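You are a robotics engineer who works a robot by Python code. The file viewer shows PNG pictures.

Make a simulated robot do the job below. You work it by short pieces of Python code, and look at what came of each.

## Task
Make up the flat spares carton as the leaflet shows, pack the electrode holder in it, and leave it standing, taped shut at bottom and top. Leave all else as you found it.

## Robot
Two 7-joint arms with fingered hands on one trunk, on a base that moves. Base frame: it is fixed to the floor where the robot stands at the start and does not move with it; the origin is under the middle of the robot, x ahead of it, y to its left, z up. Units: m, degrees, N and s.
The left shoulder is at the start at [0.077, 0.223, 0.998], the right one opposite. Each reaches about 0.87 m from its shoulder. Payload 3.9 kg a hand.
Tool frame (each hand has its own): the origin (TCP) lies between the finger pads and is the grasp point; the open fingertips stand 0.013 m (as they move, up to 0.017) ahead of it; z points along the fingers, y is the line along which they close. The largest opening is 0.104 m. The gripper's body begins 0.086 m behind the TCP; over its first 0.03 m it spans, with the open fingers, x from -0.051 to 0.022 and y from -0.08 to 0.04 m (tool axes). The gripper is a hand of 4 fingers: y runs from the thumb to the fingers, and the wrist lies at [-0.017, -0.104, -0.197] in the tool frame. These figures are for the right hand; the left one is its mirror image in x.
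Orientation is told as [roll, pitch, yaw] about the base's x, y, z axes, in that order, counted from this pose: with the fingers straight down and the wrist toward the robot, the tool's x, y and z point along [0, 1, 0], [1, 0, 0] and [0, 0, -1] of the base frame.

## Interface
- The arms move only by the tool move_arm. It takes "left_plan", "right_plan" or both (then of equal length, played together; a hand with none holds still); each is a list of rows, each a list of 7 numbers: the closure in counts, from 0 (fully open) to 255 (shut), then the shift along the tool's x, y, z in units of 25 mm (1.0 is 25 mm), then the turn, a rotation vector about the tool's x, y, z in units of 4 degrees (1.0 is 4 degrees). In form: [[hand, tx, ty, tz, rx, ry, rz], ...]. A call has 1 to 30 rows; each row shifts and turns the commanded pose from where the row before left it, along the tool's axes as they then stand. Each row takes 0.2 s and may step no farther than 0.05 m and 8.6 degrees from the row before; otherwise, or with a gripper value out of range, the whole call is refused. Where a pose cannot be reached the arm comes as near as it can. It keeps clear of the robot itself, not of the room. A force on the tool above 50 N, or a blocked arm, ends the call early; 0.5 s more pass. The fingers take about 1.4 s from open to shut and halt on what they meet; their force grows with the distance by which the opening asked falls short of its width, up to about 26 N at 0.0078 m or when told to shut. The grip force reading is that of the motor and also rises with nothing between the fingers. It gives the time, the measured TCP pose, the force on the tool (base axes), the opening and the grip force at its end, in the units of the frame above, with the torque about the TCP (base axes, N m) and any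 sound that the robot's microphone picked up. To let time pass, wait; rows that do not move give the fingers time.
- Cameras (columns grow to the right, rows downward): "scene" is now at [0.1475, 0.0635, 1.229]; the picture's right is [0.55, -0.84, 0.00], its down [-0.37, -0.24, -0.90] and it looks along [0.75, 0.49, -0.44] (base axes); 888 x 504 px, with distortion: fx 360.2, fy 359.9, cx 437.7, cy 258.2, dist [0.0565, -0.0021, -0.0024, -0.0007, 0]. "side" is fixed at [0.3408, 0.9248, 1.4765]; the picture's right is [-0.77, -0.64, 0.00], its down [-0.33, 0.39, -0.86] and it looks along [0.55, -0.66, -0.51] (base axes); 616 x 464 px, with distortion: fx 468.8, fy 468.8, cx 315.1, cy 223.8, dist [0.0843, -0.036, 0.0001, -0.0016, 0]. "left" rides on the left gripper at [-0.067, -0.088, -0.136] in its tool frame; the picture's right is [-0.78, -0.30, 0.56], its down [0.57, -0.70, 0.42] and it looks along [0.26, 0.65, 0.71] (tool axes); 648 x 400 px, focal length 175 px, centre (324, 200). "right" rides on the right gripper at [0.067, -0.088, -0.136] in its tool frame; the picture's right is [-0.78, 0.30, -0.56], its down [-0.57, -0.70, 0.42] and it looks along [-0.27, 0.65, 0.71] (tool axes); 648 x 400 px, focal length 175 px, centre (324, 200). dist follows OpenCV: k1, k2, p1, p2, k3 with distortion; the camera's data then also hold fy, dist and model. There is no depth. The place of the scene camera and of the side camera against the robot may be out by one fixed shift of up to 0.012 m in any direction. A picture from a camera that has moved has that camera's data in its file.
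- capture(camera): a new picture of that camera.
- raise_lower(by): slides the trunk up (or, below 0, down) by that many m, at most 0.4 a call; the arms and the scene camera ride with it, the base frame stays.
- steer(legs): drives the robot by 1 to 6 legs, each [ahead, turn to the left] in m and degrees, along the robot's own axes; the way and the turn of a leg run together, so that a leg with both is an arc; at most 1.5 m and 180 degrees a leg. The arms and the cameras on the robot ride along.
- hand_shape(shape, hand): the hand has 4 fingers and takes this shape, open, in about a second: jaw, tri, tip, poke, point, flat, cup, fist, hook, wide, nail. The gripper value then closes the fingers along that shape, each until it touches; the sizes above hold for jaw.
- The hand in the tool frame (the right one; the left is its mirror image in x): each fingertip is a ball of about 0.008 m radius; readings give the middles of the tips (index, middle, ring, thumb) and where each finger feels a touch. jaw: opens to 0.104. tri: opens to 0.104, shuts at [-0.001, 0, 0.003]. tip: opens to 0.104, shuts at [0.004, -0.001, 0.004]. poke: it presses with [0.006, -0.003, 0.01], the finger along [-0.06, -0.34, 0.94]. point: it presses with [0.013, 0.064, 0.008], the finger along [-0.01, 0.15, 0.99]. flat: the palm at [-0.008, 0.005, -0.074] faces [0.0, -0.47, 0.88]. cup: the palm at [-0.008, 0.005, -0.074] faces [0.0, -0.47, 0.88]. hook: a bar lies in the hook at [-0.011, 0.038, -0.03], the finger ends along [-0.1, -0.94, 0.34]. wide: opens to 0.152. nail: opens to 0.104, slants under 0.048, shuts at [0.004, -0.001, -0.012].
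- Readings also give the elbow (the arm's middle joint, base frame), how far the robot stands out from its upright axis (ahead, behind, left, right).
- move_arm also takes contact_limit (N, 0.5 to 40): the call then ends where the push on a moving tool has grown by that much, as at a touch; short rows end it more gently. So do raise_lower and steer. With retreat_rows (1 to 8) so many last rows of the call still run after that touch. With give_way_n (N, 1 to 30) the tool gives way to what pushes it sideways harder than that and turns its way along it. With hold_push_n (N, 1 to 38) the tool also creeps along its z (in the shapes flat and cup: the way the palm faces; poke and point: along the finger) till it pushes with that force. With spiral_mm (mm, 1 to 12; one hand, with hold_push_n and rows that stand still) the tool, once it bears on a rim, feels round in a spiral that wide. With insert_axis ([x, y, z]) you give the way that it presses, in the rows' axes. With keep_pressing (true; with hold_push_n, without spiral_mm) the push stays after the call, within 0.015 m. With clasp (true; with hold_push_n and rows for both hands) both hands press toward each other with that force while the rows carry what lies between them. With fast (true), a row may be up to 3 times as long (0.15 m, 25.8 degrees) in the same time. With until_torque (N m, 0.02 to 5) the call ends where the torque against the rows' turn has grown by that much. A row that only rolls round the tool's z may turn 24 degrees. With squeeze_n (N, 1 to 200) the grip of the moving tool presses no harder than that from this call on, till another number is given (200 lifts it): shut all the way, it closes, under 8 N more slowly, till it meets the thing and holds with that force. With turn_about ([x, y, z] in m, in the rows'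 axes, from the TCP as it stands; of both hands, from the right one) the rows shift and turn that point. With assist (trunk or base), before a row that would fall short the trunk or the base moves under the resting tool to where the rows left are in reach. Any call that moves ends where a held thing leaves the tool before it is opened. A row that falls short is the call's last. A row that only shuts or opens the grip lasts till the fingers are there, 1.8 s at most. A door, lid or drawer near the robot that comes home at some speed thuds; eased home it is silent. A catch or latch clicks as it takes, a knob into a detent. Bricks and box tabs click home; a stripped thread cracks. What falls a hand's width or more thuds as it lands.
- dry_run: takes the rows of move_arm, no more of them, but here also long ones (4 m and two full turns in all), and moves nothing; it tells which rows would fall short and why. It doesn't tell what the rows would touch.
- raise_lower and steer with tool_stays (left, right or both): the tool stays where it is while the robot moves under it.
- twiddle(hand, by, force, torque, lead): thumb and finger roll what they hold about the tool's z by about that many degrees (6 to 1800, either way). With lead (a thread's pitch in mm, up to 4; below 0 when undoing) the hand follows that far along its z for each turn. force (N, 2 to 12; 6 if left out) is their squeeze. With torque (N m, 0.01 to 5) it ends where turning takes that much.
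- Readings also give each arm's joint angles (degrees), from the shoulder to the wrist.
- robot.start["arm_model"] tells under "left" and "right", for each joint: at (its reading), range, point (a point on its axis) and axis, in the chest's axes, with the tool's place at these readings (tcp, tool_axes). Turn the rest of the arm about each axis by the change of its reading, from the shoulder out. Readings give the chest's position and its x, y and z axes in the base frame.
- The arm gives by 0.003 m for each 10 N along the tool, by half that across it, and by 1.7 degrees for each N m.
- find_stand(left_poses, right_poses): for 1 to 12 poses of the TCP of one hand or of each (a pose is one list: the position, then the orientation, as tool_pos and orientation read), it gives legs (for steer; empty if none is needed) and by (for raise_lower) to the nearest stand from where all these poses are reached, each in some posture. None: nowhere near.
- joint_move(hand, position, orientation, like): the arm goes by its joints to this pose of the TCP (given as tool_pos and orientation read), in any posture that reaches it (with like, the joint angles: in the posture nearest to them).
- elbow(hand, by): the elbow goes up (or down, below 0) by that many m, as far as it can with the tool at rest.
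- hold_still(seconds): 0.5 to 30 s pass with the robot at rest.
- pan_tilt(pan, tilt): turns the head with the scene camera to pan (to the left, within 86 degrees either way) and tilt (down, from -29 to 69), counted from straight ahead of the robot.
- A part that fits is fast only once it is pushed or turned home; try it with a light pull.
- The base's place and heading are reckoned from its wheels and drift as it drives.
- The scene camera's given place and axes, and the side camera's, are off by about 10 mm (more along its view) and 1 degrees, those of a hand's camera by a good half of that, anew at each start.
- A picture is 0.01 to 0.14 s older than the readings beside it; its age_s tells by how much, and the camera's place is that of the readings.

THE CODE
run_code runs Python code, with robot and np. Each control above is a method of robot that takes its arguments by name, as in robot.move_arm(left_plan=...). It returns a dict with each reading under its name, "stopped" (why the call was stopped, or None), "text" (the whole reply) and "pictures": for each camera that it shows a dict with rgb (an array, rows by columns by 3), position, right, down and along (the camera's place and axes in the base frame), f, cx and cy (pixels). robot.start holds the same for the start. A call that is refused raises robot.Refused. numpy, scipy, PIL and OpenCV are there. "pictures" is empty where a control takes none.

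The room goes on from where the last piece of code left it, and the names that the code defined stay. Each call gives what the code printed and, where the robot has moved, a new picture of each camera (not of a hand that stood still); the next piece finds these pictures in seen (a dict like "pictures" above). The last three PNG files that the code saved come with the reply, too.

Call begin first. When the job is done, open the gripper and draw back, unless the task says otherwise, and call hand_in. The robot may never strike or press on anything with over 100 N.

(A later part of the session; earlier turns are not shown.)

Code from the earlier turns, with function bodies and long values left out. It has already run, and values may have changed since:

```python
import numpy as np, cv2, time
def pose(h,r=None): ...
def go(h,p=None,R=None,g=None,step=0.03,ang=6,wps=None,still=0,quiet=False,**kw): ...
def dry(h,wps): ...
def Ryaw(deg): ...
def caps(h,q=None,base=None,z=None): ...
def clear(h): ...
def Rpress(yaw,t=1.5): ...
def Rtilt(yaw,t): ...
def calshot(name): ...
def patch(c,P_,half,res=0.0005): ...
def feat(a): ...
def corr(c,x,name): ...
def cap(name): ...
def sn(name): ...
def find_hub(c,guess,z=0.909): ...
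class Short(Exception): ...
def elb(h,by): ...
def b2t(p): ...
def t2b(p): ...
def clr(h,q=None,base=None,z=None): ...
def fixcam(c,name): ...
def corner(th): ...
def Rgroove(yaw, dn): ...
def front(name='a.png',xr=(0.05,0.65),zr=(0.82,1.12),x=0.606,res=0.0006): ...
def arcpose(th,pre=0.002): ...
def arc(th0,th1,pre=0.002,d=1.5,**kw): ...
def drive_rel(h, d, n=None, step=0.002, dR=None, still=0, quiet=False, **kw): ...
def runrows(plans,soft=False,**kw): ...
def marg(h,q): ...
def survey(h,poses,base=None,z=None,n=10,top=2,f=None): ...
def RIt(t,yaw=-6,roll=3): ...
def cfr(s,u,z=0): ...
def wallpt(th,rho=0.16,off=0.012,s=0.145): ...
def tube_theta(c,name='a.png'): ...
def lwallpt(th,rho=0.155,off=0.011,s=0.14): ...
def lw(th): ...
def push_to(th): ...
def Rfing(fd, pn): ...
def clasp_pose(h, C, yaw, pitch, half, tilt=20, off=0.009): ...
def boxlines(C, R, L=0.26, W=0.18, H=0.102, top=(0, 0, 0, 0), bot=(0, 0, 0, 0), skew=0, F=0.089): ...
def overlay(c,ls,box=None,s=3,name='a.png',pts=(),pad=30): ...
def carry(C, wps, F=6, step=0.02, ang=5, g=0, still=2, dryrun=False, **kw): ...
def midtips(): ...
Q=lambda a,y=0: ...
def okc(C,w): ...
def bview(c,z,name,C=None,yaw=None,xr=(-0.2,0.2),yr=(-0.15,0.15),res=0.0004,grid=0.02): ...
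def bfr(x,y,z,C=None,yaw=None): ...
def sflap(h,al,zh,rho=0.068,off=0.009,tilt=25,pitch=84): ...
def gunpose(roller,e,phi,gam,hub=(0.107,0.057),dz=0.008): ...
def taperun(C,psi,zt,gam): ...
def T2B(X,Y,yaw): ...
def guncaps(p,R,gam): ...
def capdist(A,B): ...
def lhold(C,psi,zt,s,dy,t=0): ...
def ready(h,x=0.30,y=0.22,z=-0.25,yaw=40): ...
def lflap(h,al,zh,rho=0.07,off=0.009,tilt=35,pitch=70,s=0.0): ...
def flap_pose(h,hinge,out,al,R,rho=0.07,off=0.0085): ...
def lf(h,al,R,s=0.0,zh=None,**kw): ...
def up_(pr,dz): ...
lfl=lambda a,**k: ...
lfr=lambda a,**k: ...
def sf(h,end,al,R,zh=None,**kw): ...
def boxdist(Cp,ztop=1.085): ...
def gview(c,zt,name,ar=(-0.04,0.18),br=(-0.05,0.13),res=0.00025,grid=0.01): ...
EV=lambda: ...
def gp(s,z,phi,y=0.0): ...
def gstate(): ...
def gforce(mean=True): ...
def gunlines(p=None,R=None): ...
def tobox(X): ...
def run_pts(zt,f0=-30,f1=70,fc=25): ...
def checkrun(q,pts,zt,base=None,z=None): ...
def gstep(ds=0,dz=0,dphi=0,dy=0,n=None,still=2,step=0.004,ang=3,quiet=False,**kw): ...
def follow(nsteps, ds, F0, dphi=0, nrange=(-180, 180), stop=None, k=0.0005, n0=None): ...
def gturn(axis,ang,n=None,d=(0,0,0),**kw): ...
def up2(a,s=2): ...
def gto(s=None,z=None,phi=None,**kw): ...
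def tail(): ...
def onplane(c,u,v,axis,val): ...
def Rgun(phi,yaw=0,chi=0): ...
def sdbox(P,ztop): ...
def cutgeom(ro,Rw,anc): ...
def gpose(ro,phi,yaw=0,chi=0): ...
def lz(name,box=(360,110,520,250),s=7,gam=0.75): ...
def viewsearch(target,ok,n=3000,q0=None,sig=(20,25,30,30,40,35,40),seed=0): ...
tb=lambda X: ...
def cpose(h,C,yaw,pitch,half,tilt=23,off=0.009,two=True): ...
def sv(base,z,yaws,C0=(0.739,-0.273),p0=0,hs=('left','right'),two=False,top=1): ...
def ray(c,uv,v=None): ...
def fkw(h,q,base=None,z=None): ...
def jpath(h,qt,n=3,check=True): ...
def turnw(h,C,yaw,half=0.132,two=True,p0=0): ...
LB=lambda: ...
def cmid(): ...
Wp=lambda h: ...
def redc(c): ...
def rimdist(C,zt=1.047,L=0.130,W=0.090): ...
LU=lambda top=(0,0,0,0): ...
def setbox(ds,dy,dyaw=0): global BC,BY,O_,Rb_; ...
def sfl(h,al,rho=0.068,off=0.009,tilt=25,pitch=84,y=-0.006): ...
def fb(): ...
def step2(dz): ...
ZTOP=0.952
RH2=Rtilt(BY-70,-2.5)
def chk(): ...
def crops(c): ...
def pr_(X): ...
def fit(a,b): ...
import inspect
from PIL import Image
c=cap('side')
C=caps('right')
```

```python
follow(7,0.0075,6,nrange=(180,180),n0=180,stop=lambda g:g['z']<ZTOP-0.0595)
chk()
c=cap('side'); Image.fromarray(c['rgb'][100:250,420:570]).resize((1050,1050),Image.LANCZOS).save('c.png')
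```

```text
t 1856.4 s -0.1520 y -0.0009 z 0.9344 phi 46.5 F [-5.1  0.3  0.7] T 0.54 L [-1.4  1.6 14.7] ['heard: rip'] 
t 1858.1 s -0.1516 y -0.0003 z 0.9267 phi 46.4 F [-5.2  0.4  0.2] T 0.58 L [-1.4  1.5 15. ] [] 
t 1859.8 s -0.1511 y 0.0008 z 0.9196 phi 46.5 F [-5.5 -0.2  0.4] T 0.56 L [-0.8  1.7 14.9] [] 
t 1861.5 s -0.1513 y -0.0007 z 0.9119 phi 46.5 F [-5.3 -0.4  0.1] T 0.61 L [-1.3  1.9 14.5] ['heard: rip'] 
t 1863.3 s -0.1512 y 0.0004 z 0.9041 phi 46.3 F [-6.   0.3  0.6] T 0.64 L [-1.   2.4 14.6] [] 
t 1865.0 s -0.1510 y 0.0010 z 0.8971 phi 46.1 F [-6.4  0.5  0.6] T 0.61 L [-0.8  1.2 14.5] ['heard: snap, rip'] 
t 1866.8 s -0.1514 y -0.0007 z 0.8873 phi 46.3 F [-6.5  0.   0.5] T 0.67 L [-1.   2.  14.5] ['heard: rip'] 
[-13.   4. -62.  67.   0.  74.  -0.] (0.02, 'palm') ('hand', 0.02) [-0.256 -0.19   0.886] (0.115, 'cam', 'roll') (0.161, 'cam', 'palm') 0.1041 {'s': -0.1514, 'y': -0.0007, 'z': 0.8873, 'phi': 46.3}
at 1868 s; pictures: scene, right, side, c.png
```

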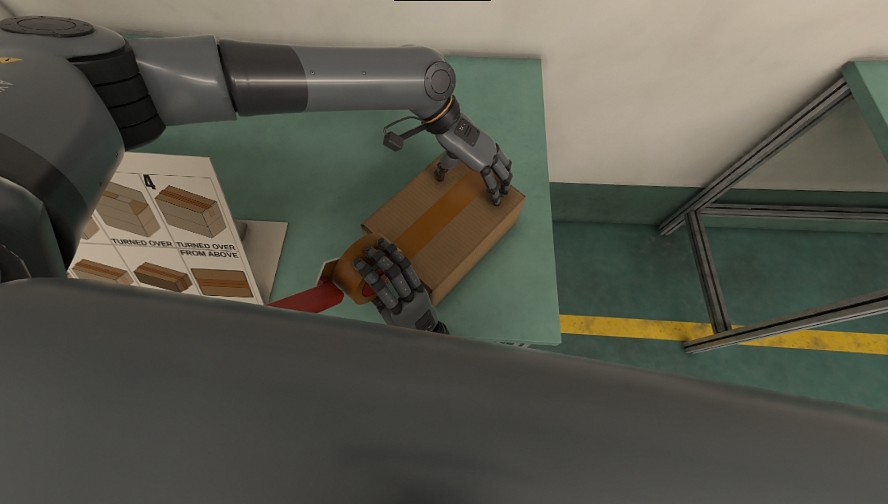

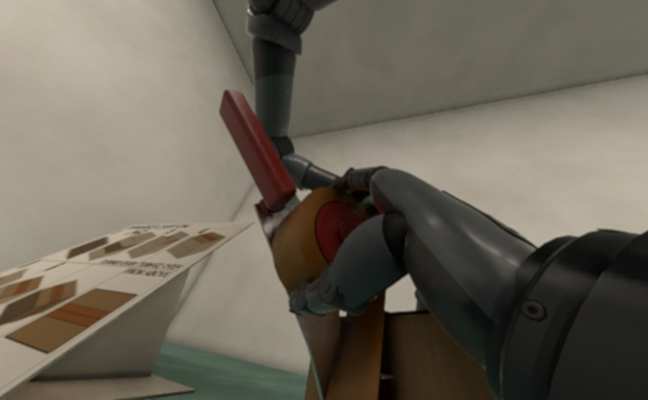

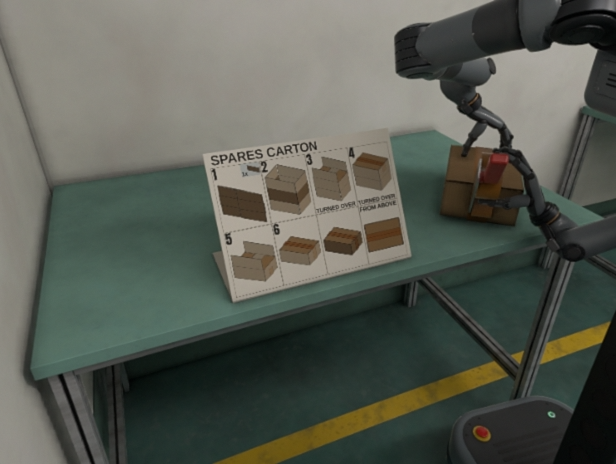

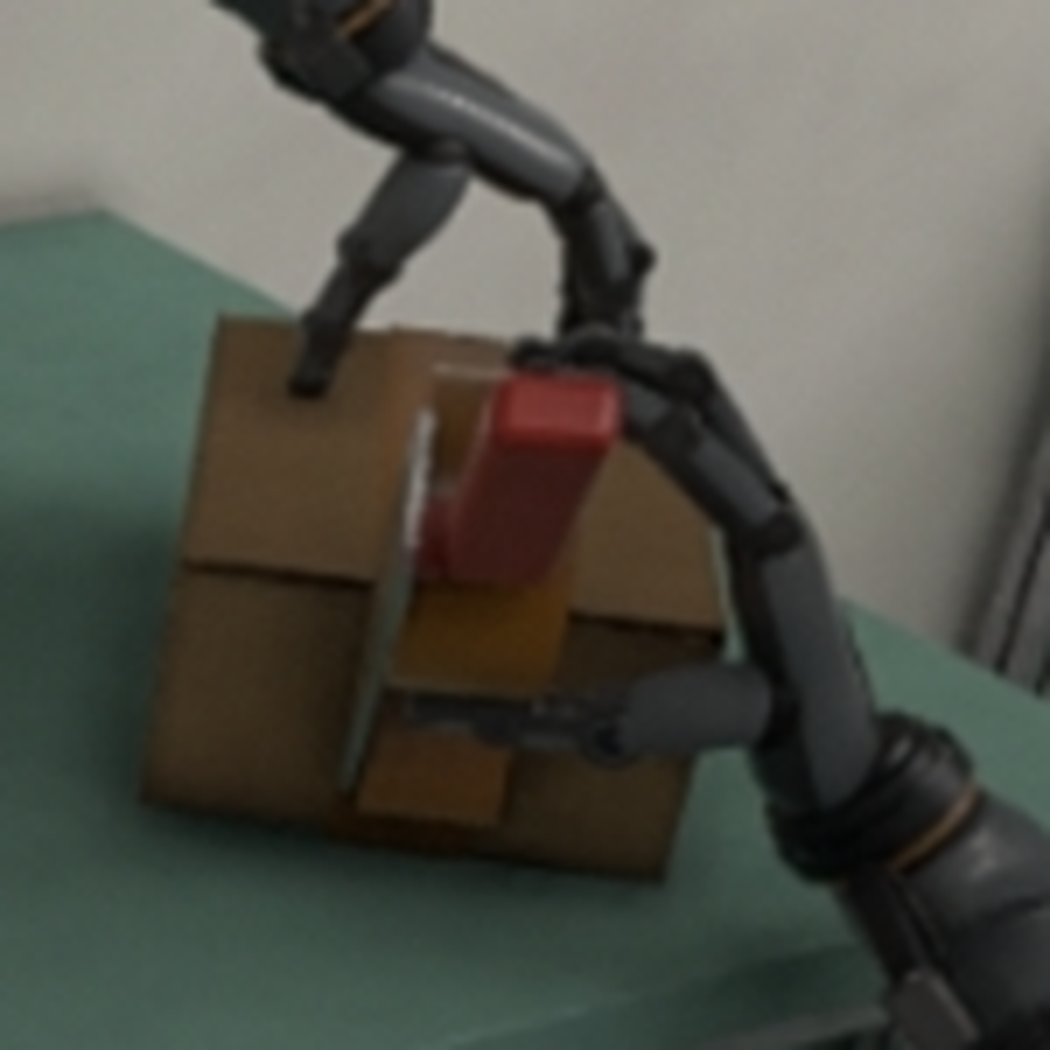

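```python
c=cap('right'); a=c['rgb'][270:400,290:470].astype(float); a=np.clip(255*(a/255)**0.6,0,255).astype(np.uint8)
Image.fromarray(a).resize((180*7,130*7),Image.LANCZOS).save('a.png')
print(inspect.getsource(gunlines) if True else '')
```

```text
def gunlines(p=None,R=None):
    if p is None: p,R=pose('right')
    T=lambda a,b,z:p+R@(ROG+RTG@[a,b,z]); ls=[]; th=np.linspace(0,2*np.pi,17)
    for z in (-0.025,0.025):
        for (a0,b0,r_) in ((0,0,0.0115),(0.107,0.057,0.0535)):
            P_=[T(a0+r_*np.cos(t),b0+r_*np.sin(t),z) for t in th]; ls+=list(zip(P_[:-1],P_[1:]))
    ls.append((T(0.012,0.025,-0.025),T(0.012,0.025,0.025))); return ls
at 1870 s; pictures: a.png
```

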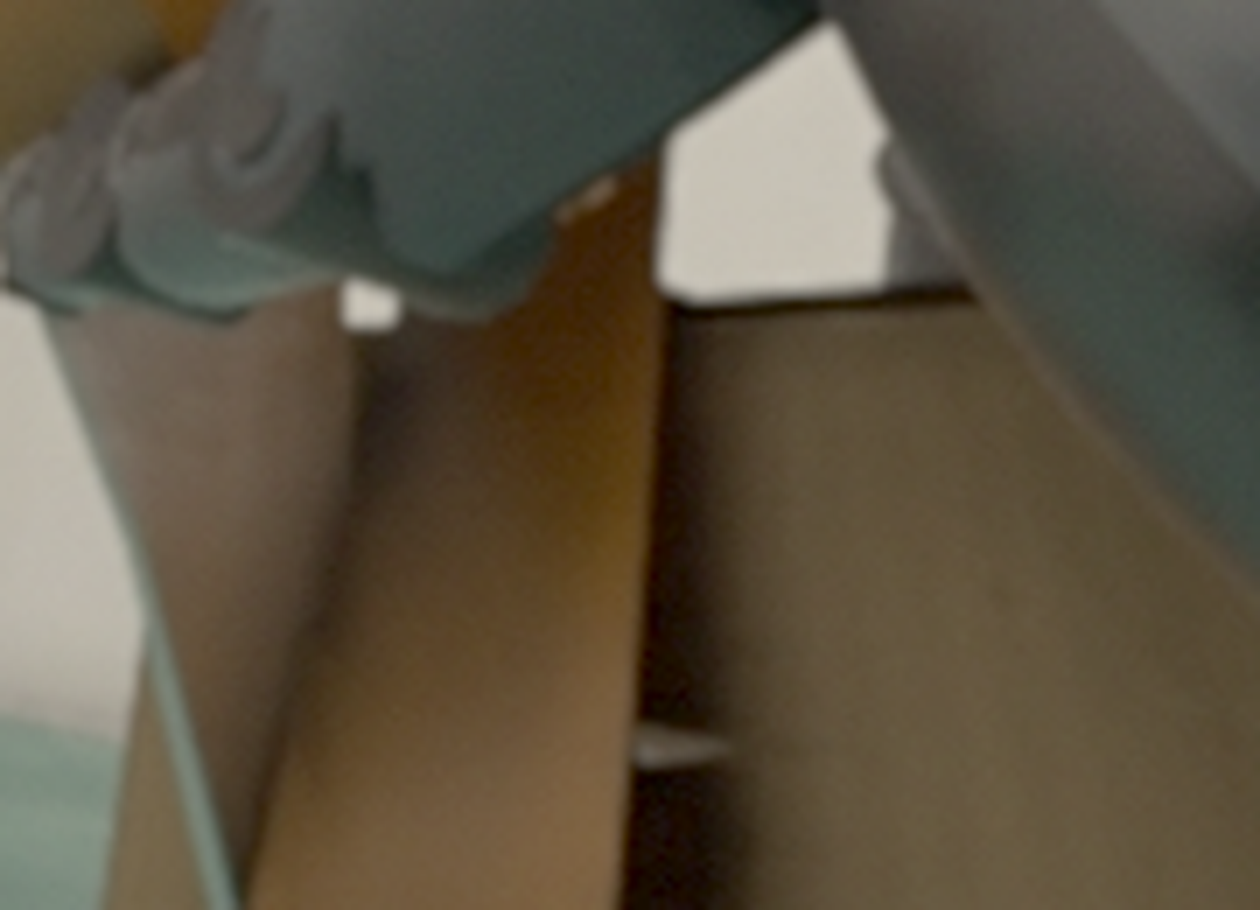

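```python
gto(s=-0.162)
gto(s=-0.162,z=ZTOP-0.054,phi=36)
chk()
c=cap('right'); a=c['rgb'][270:400,290:470].astype(float); a=np.clip(255*(a/255)**0.6,0,255).astype(np.uint8)
Image.fromarray(a).resize((180*7,130*7),Image.LANCZOS).save('a.png')
```

```text
t 1873.9 s -0.1559 y -0.0020 z 0.8895 phi 47.4 F [-0.3 -0.1  0.1] T 0.03 L [-2.   2.3 15.7] [] 
t 1876.1 s -0.1629 y -0.0002 z 0.8972 phi 35.9 F [-0.1  0.1  0.2] T -0.00 L [-2.1  1.9 14.1] [] 
[-17.   4. -61.  73.   4.  70.   6.] (0.024, 'palm') ('hand', 0.038) [-0.268 -0.185  0.911] (0.101, 'cam', 'roll') (0.149, 'cam', 'palm') 0.1032 {'s': -0.1629, 'y': -0.0002, 'z': 0.8972, 'phi': 35.9}
at 1877 s; pictures: scene, right, side, a.png
```

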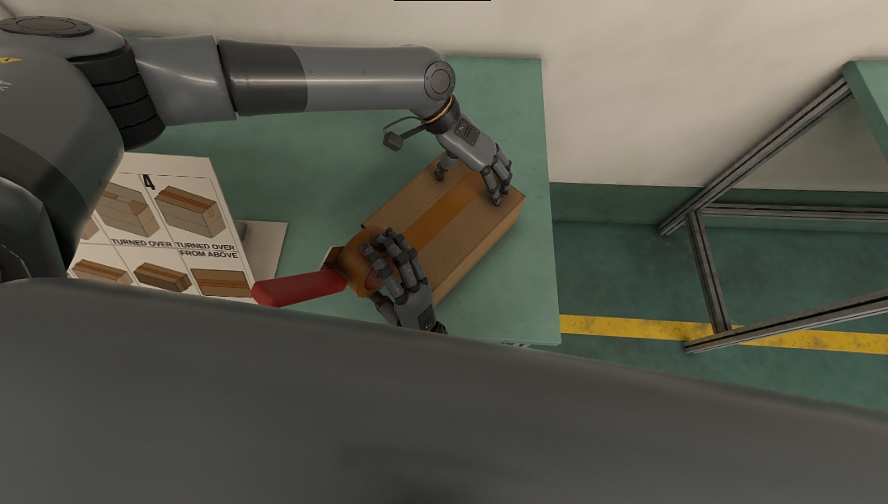

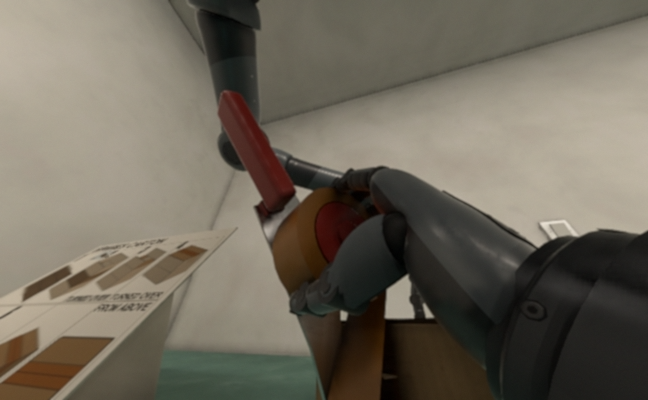

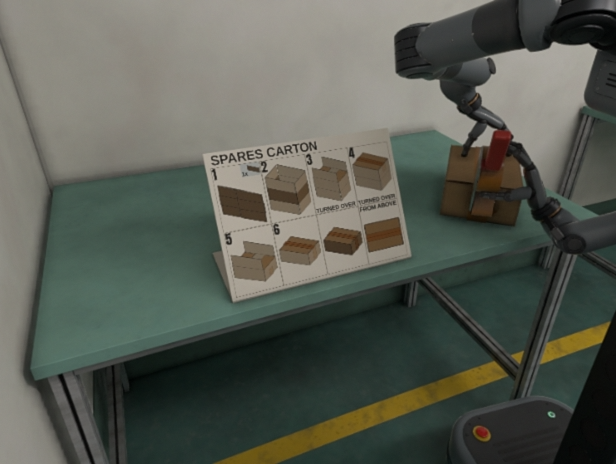

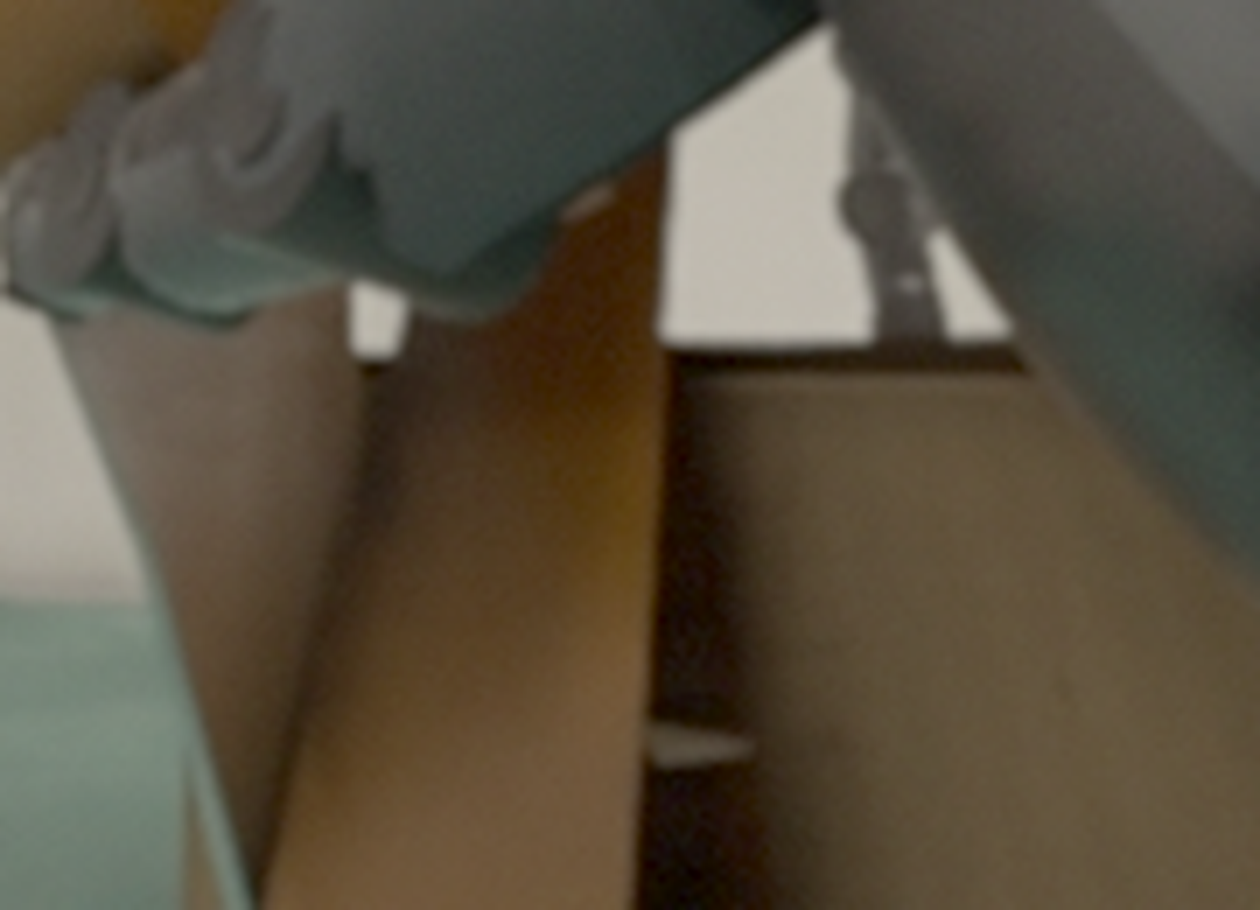

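```python
gto(phi=34)
for i in range(7):
    r=gstep(ds=0.002)
    if 'snap' in r['text'] or gforce()[0]<-4.5: break
c=cap('right'); a=c['rgb'][270:400,290:470].astype(float); a=np.clip(255*(a/255)**0.6,0,255).astype(np.uint8)
Image.fromarray(a).resize((180*7,130*7),Image.LANCZOS).save('a.png')
```

```text
t 1880.2 s -0.1627 y 0.0008 z 0.8969 phi 34.0 F [-0.1 -0.2 -0. ] T -0.01 L [-2.8  1.9 14.3] [] 
t 1881.7 s -0.1603 y -0.0002 z 0.8976 phi 34.1 F [-0.2 -0.1  0.2] T -0.01 L [-2.5  2.6 14.7] [] 
t 1883.2 s -0.1585 y 0.0001 z 0.8969 phi 34.1 F [ 0.2  0.2 -0.2] T 0.03 L [-3.   2.5 14.8] [] 
t 1884.7 s -0.1549 y 0.0001 z 0.8970 phi 34.1 F [-0.2 -0.3 -0. ] T 0.01 L [-2.6  2.3 14.7] [] 
t 1886.1 s -0.1542 y -0.0001 z 0.8980 phi 33.9 F [-1.6  0.2  0.8] T 0.07 L [-1.8  2.4 14. ] [] 
t 1887.5 s -0.1544 y 0.0001 z 0.8980 phi 33.5 F [-4.   0.4  2.1] T 0.22 L [-1.   1.8 14.7] [] 
t 1889.0 s -0.1545 y -0.0001 z 0.8976 phi 33.5 F [-6.7  0.2  2.2] T 0.34 L [-0.1  1.  14.8] []
at 1890 s; pictures: scene, right, side, a.png
```

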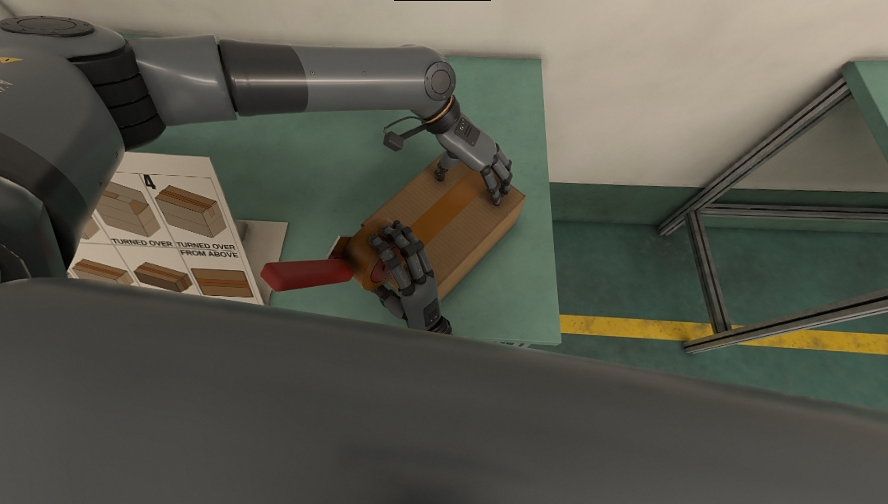

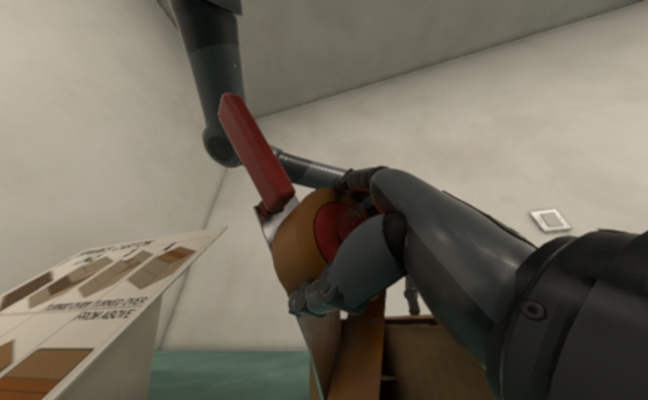

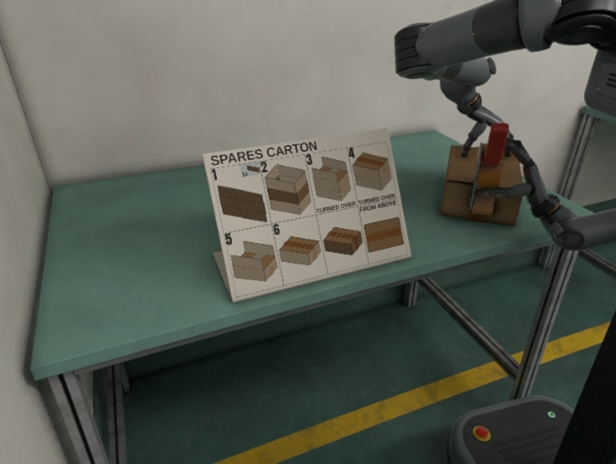

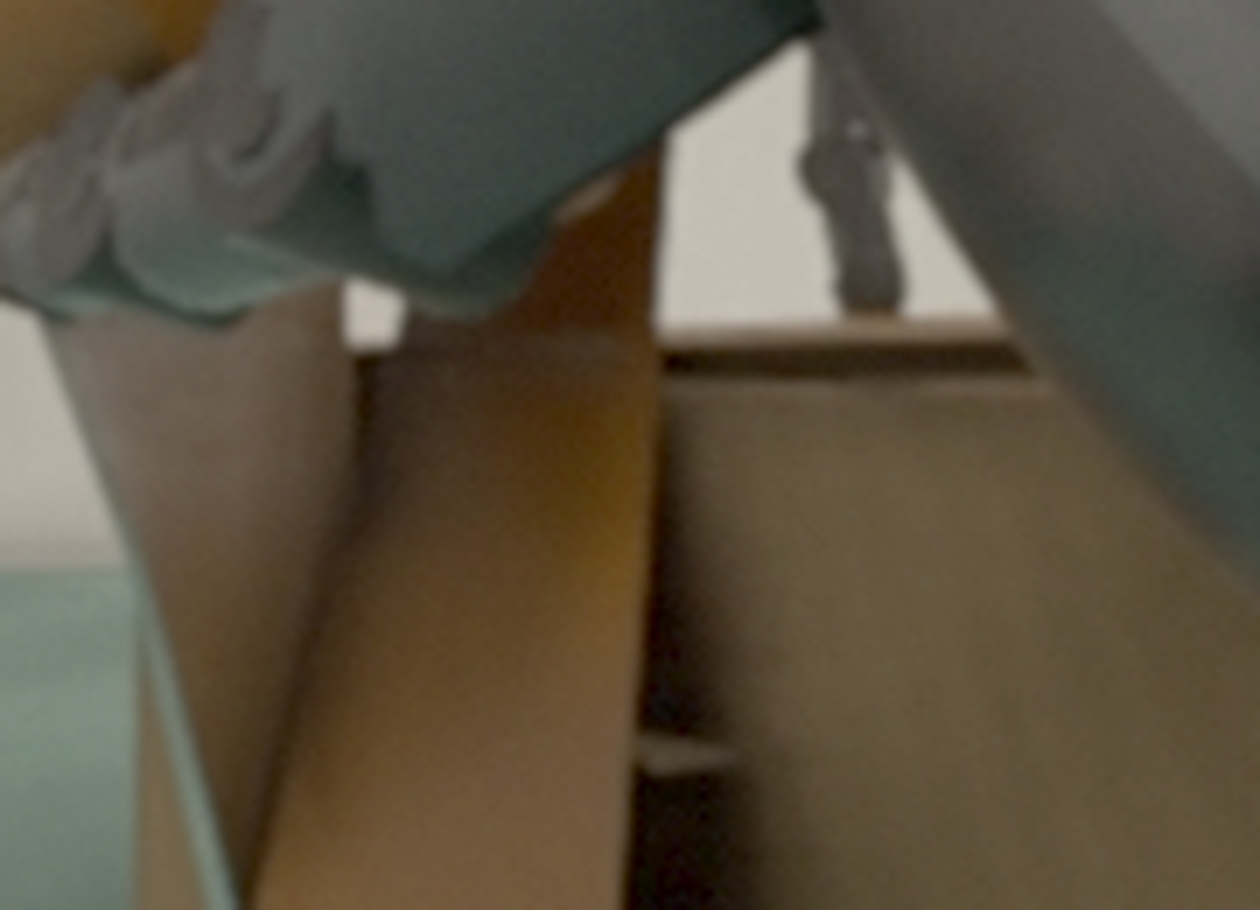

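```python
gstep(ds=-0.010)
pl,Rl=pose('left')
go('left',pl+[0,0,0.025],Rl,step=0.005)
r=dry('left',[(bfr(0.0,0.06,0.99),RH2),(bfr(-0.035,0.06,0.975),RH2)]); print(r if isinstance(r,str) else r['text'])
go('left',bfr(0.0,0.06,0.985),RH2,step=0.012,still=1); chk()
go('left',bfr(-0.035,0.06,0.98),RH2,step=0.012,still=1); chk()
c=cap('left'); Image.fromarray(c['rgb']).resize((1296,800),Image.LANCZOS).save('b.png')
```

```text
t 1893.6 s -0.1605 y -0.0009 z 0.8979 phi 34.0 F [-0.3 -0.1  0.1] T -0.00 L [-1.6  1.7 15.9] ['heard: snap'] 
L p[ 0.7502 -0.3383  0.9827] z[-0.03 -0.03 -1.  ] y[-0.75 -0.66  0.04] F[ 0.2 -0.4 -0.2] T[0.01 0.04 0.  ] gap 0.1012 gf 0.1 q[ 58  45 -74  94 104 -50 -58]
  t 1896.2 stopped: None ['right_touch: [[0.0113, 0.0567, -0.0181], [-0.0113, 0.0604, -0.0013], [-0.0331, 0.0581, -0.0188], [-0.0002, -0.0424, -0.0254]]', "left joints allow a turn about the tool's z of: [140.0, -150.0]"]
every row is in reach
left fingertips at the last pose, as now bent (base frame): [[0.717, -0.256, 0.974], [0.732, -0.274, 0.973], [0.748, -0.292, 0.977], [0.814, -0.186, 0.97]]
L p[ 0.7814 -0.2575  0.9839] z[-0.03 -0.03 -1.  ] y[-0.75 -0.66  0.04] F[-0.7 -0.3  0.4] T[0.03 0.   0.01] gap 0.1012 gf 0.0 q[ 53  58 -71 102 108 -52 -65]
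  t 1898.5 stopped: None ['right_touch: [[0.0111, 0.057, -0.0188], [-0.0116, 0.0599, -0.0016], [-0.0329, 0.058, -0.0188], [-0.0004, -0.0435, -0.0262]]', "left joints allow a turn about the tool's z of: [140.0, -30.0]"]
[-17.   4. -61.  74.   4.  69.   7.] (0.019, 'palm') ('hand', 0.037) [-0.265 -0.185  0.913] (0.086, 'cam', 'roll') (0.146, 'palm', 'palm') 0.1034 {'s': -0.1571, 'y': 0.0001, 'z': 0.8973, 'phi': 34.0}
L p[ 0.7706 -0.2261  0.9807] z[-0.03 -0.03 -1.  ] y[-0.75 -0.66  0.04] F[ 0.  -0.5 -0.1] T[-0.01  0.01  0.02] gap 0.1012 gf 0.0 q[ 50  63 -71 108 108 -50 -65]
  t 1899.8 stopped: None ['right_touch: [[0.0112, 0.057, -0.0185], [-0.0109, 0.06, -0.0016], [-0.0324, 0.0581, -0.0185], [-0.0002, -0.0415, -0.0264]]', "left joints allow a turn about the tool's z of: [150.0, -30.0]"]
[-17.   4. -61.  74.   4.  69.   7.] (0.02, 'palm') ('hand', 0.037) [-0.265 -0.184  0.913] (0.071, 'cam', 'roll') (0.12, 'palm', 'palm') 0.1033 {'s': -0.1575, 'y': 0.0005, 'z': 0.8975, 'phi': 34.0}
at 1900 s; pictures: scene, right, left, side, b.png
```

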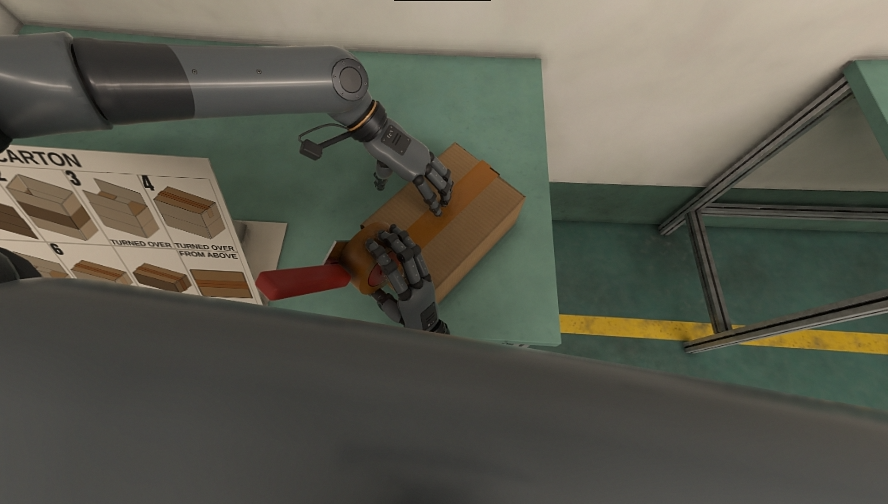

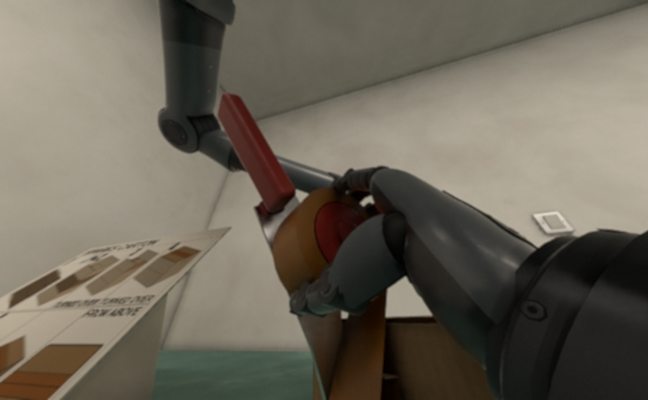

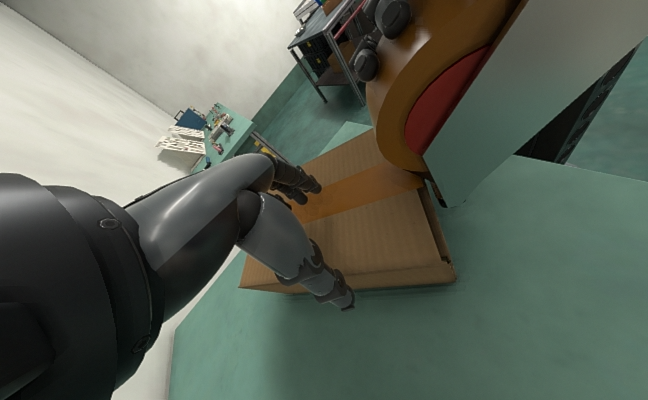

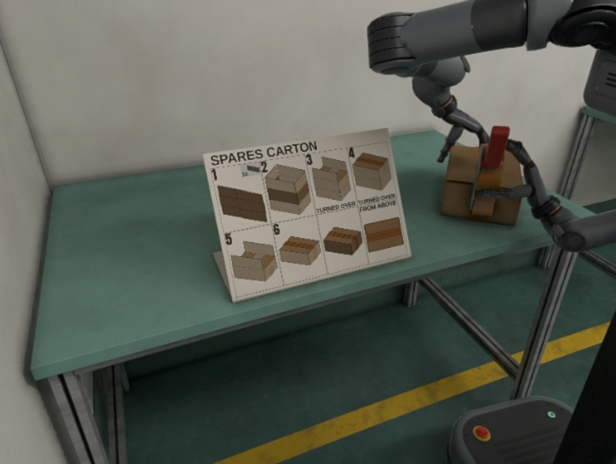

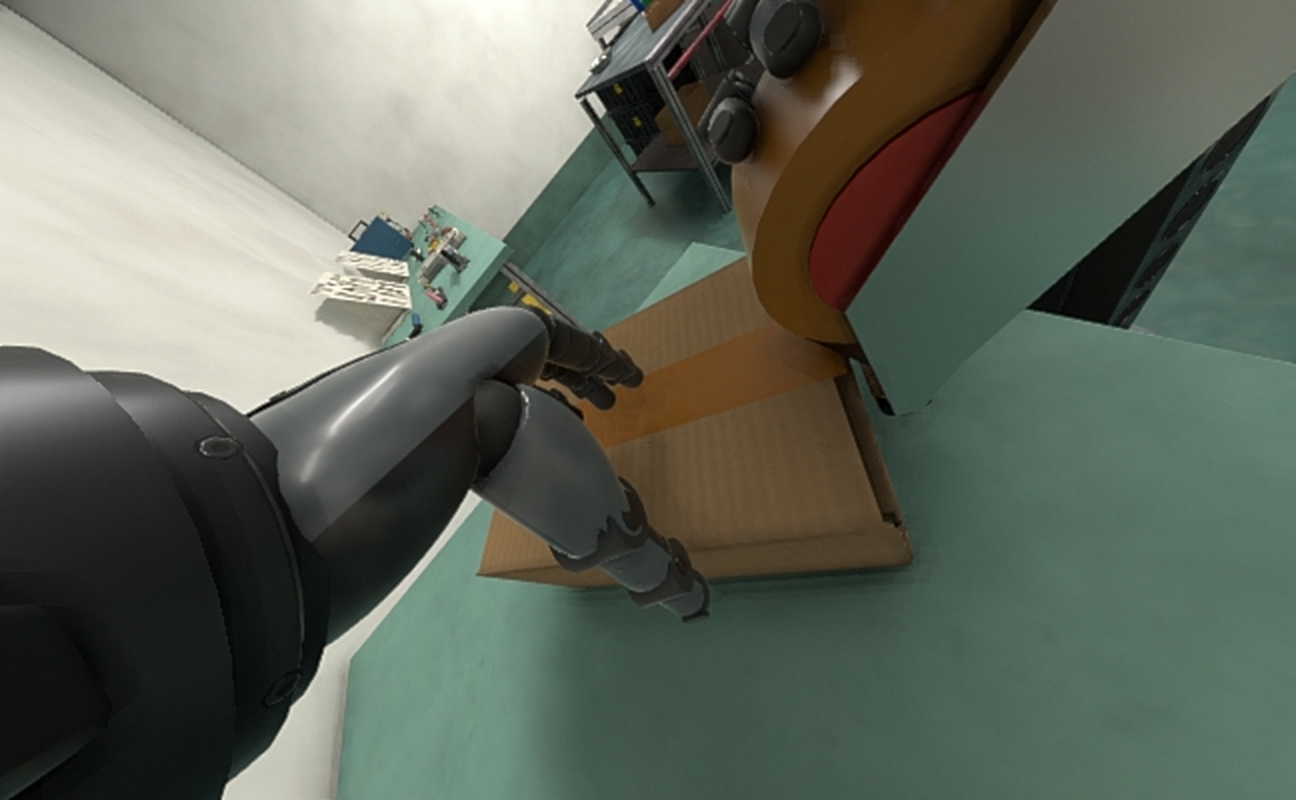

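```python
gto(s=-0.168)
gto(s=-0.180,z=ZTOP-0.048,phi=40)
lz('b.png',box=(370,120,530,290),s=7)
gto(s=-0.205,z=ZTOP-0.035,phi=46)
chk()
lz('a.png',box=(370,120,560,290),s=7)
c=cap('side'); Image.fromarray(c['rgb'][100:250,420:570]).resize((1050,1050),Image.LANCZOS).save('c.png')
```

```text
t 1902.1 s -0.1701 y -0.0005 z 0.8977 phi 34.1 F [-0.2  0.   0. ] T -0.03 L [-0.   0.1 -0. ] [] 
t 1903.6 s -0.1801 y -0.0014 z 0.9042 phi 39.9 F [-0.4  0.1  0.2] T -0.01 L [-0.1 -0.4  0.3] [] 
t 1906.1 s -0.2061 y 0.0017 z 0.9164 phi 45.9 F [-0.1 -0.2  0.2] T 0.01 L [-0.   0.3 -0.1] [] 
[-20.   4. -66.  73.  -3.  70.  -4.] (0.076, 'hand') ('hand', 0.072) [-0.313 -0.192  0.919] (0.099, 'cam', 'roll') (0.179, 'palm', 'palm') 0.1032 {'s': -0.2061, 'y': 0.0017, 'z': 0.9164, 'phi': 45.9}
at 1906 s; pictures: scene, right, side, b.png, a.png, c.png
```

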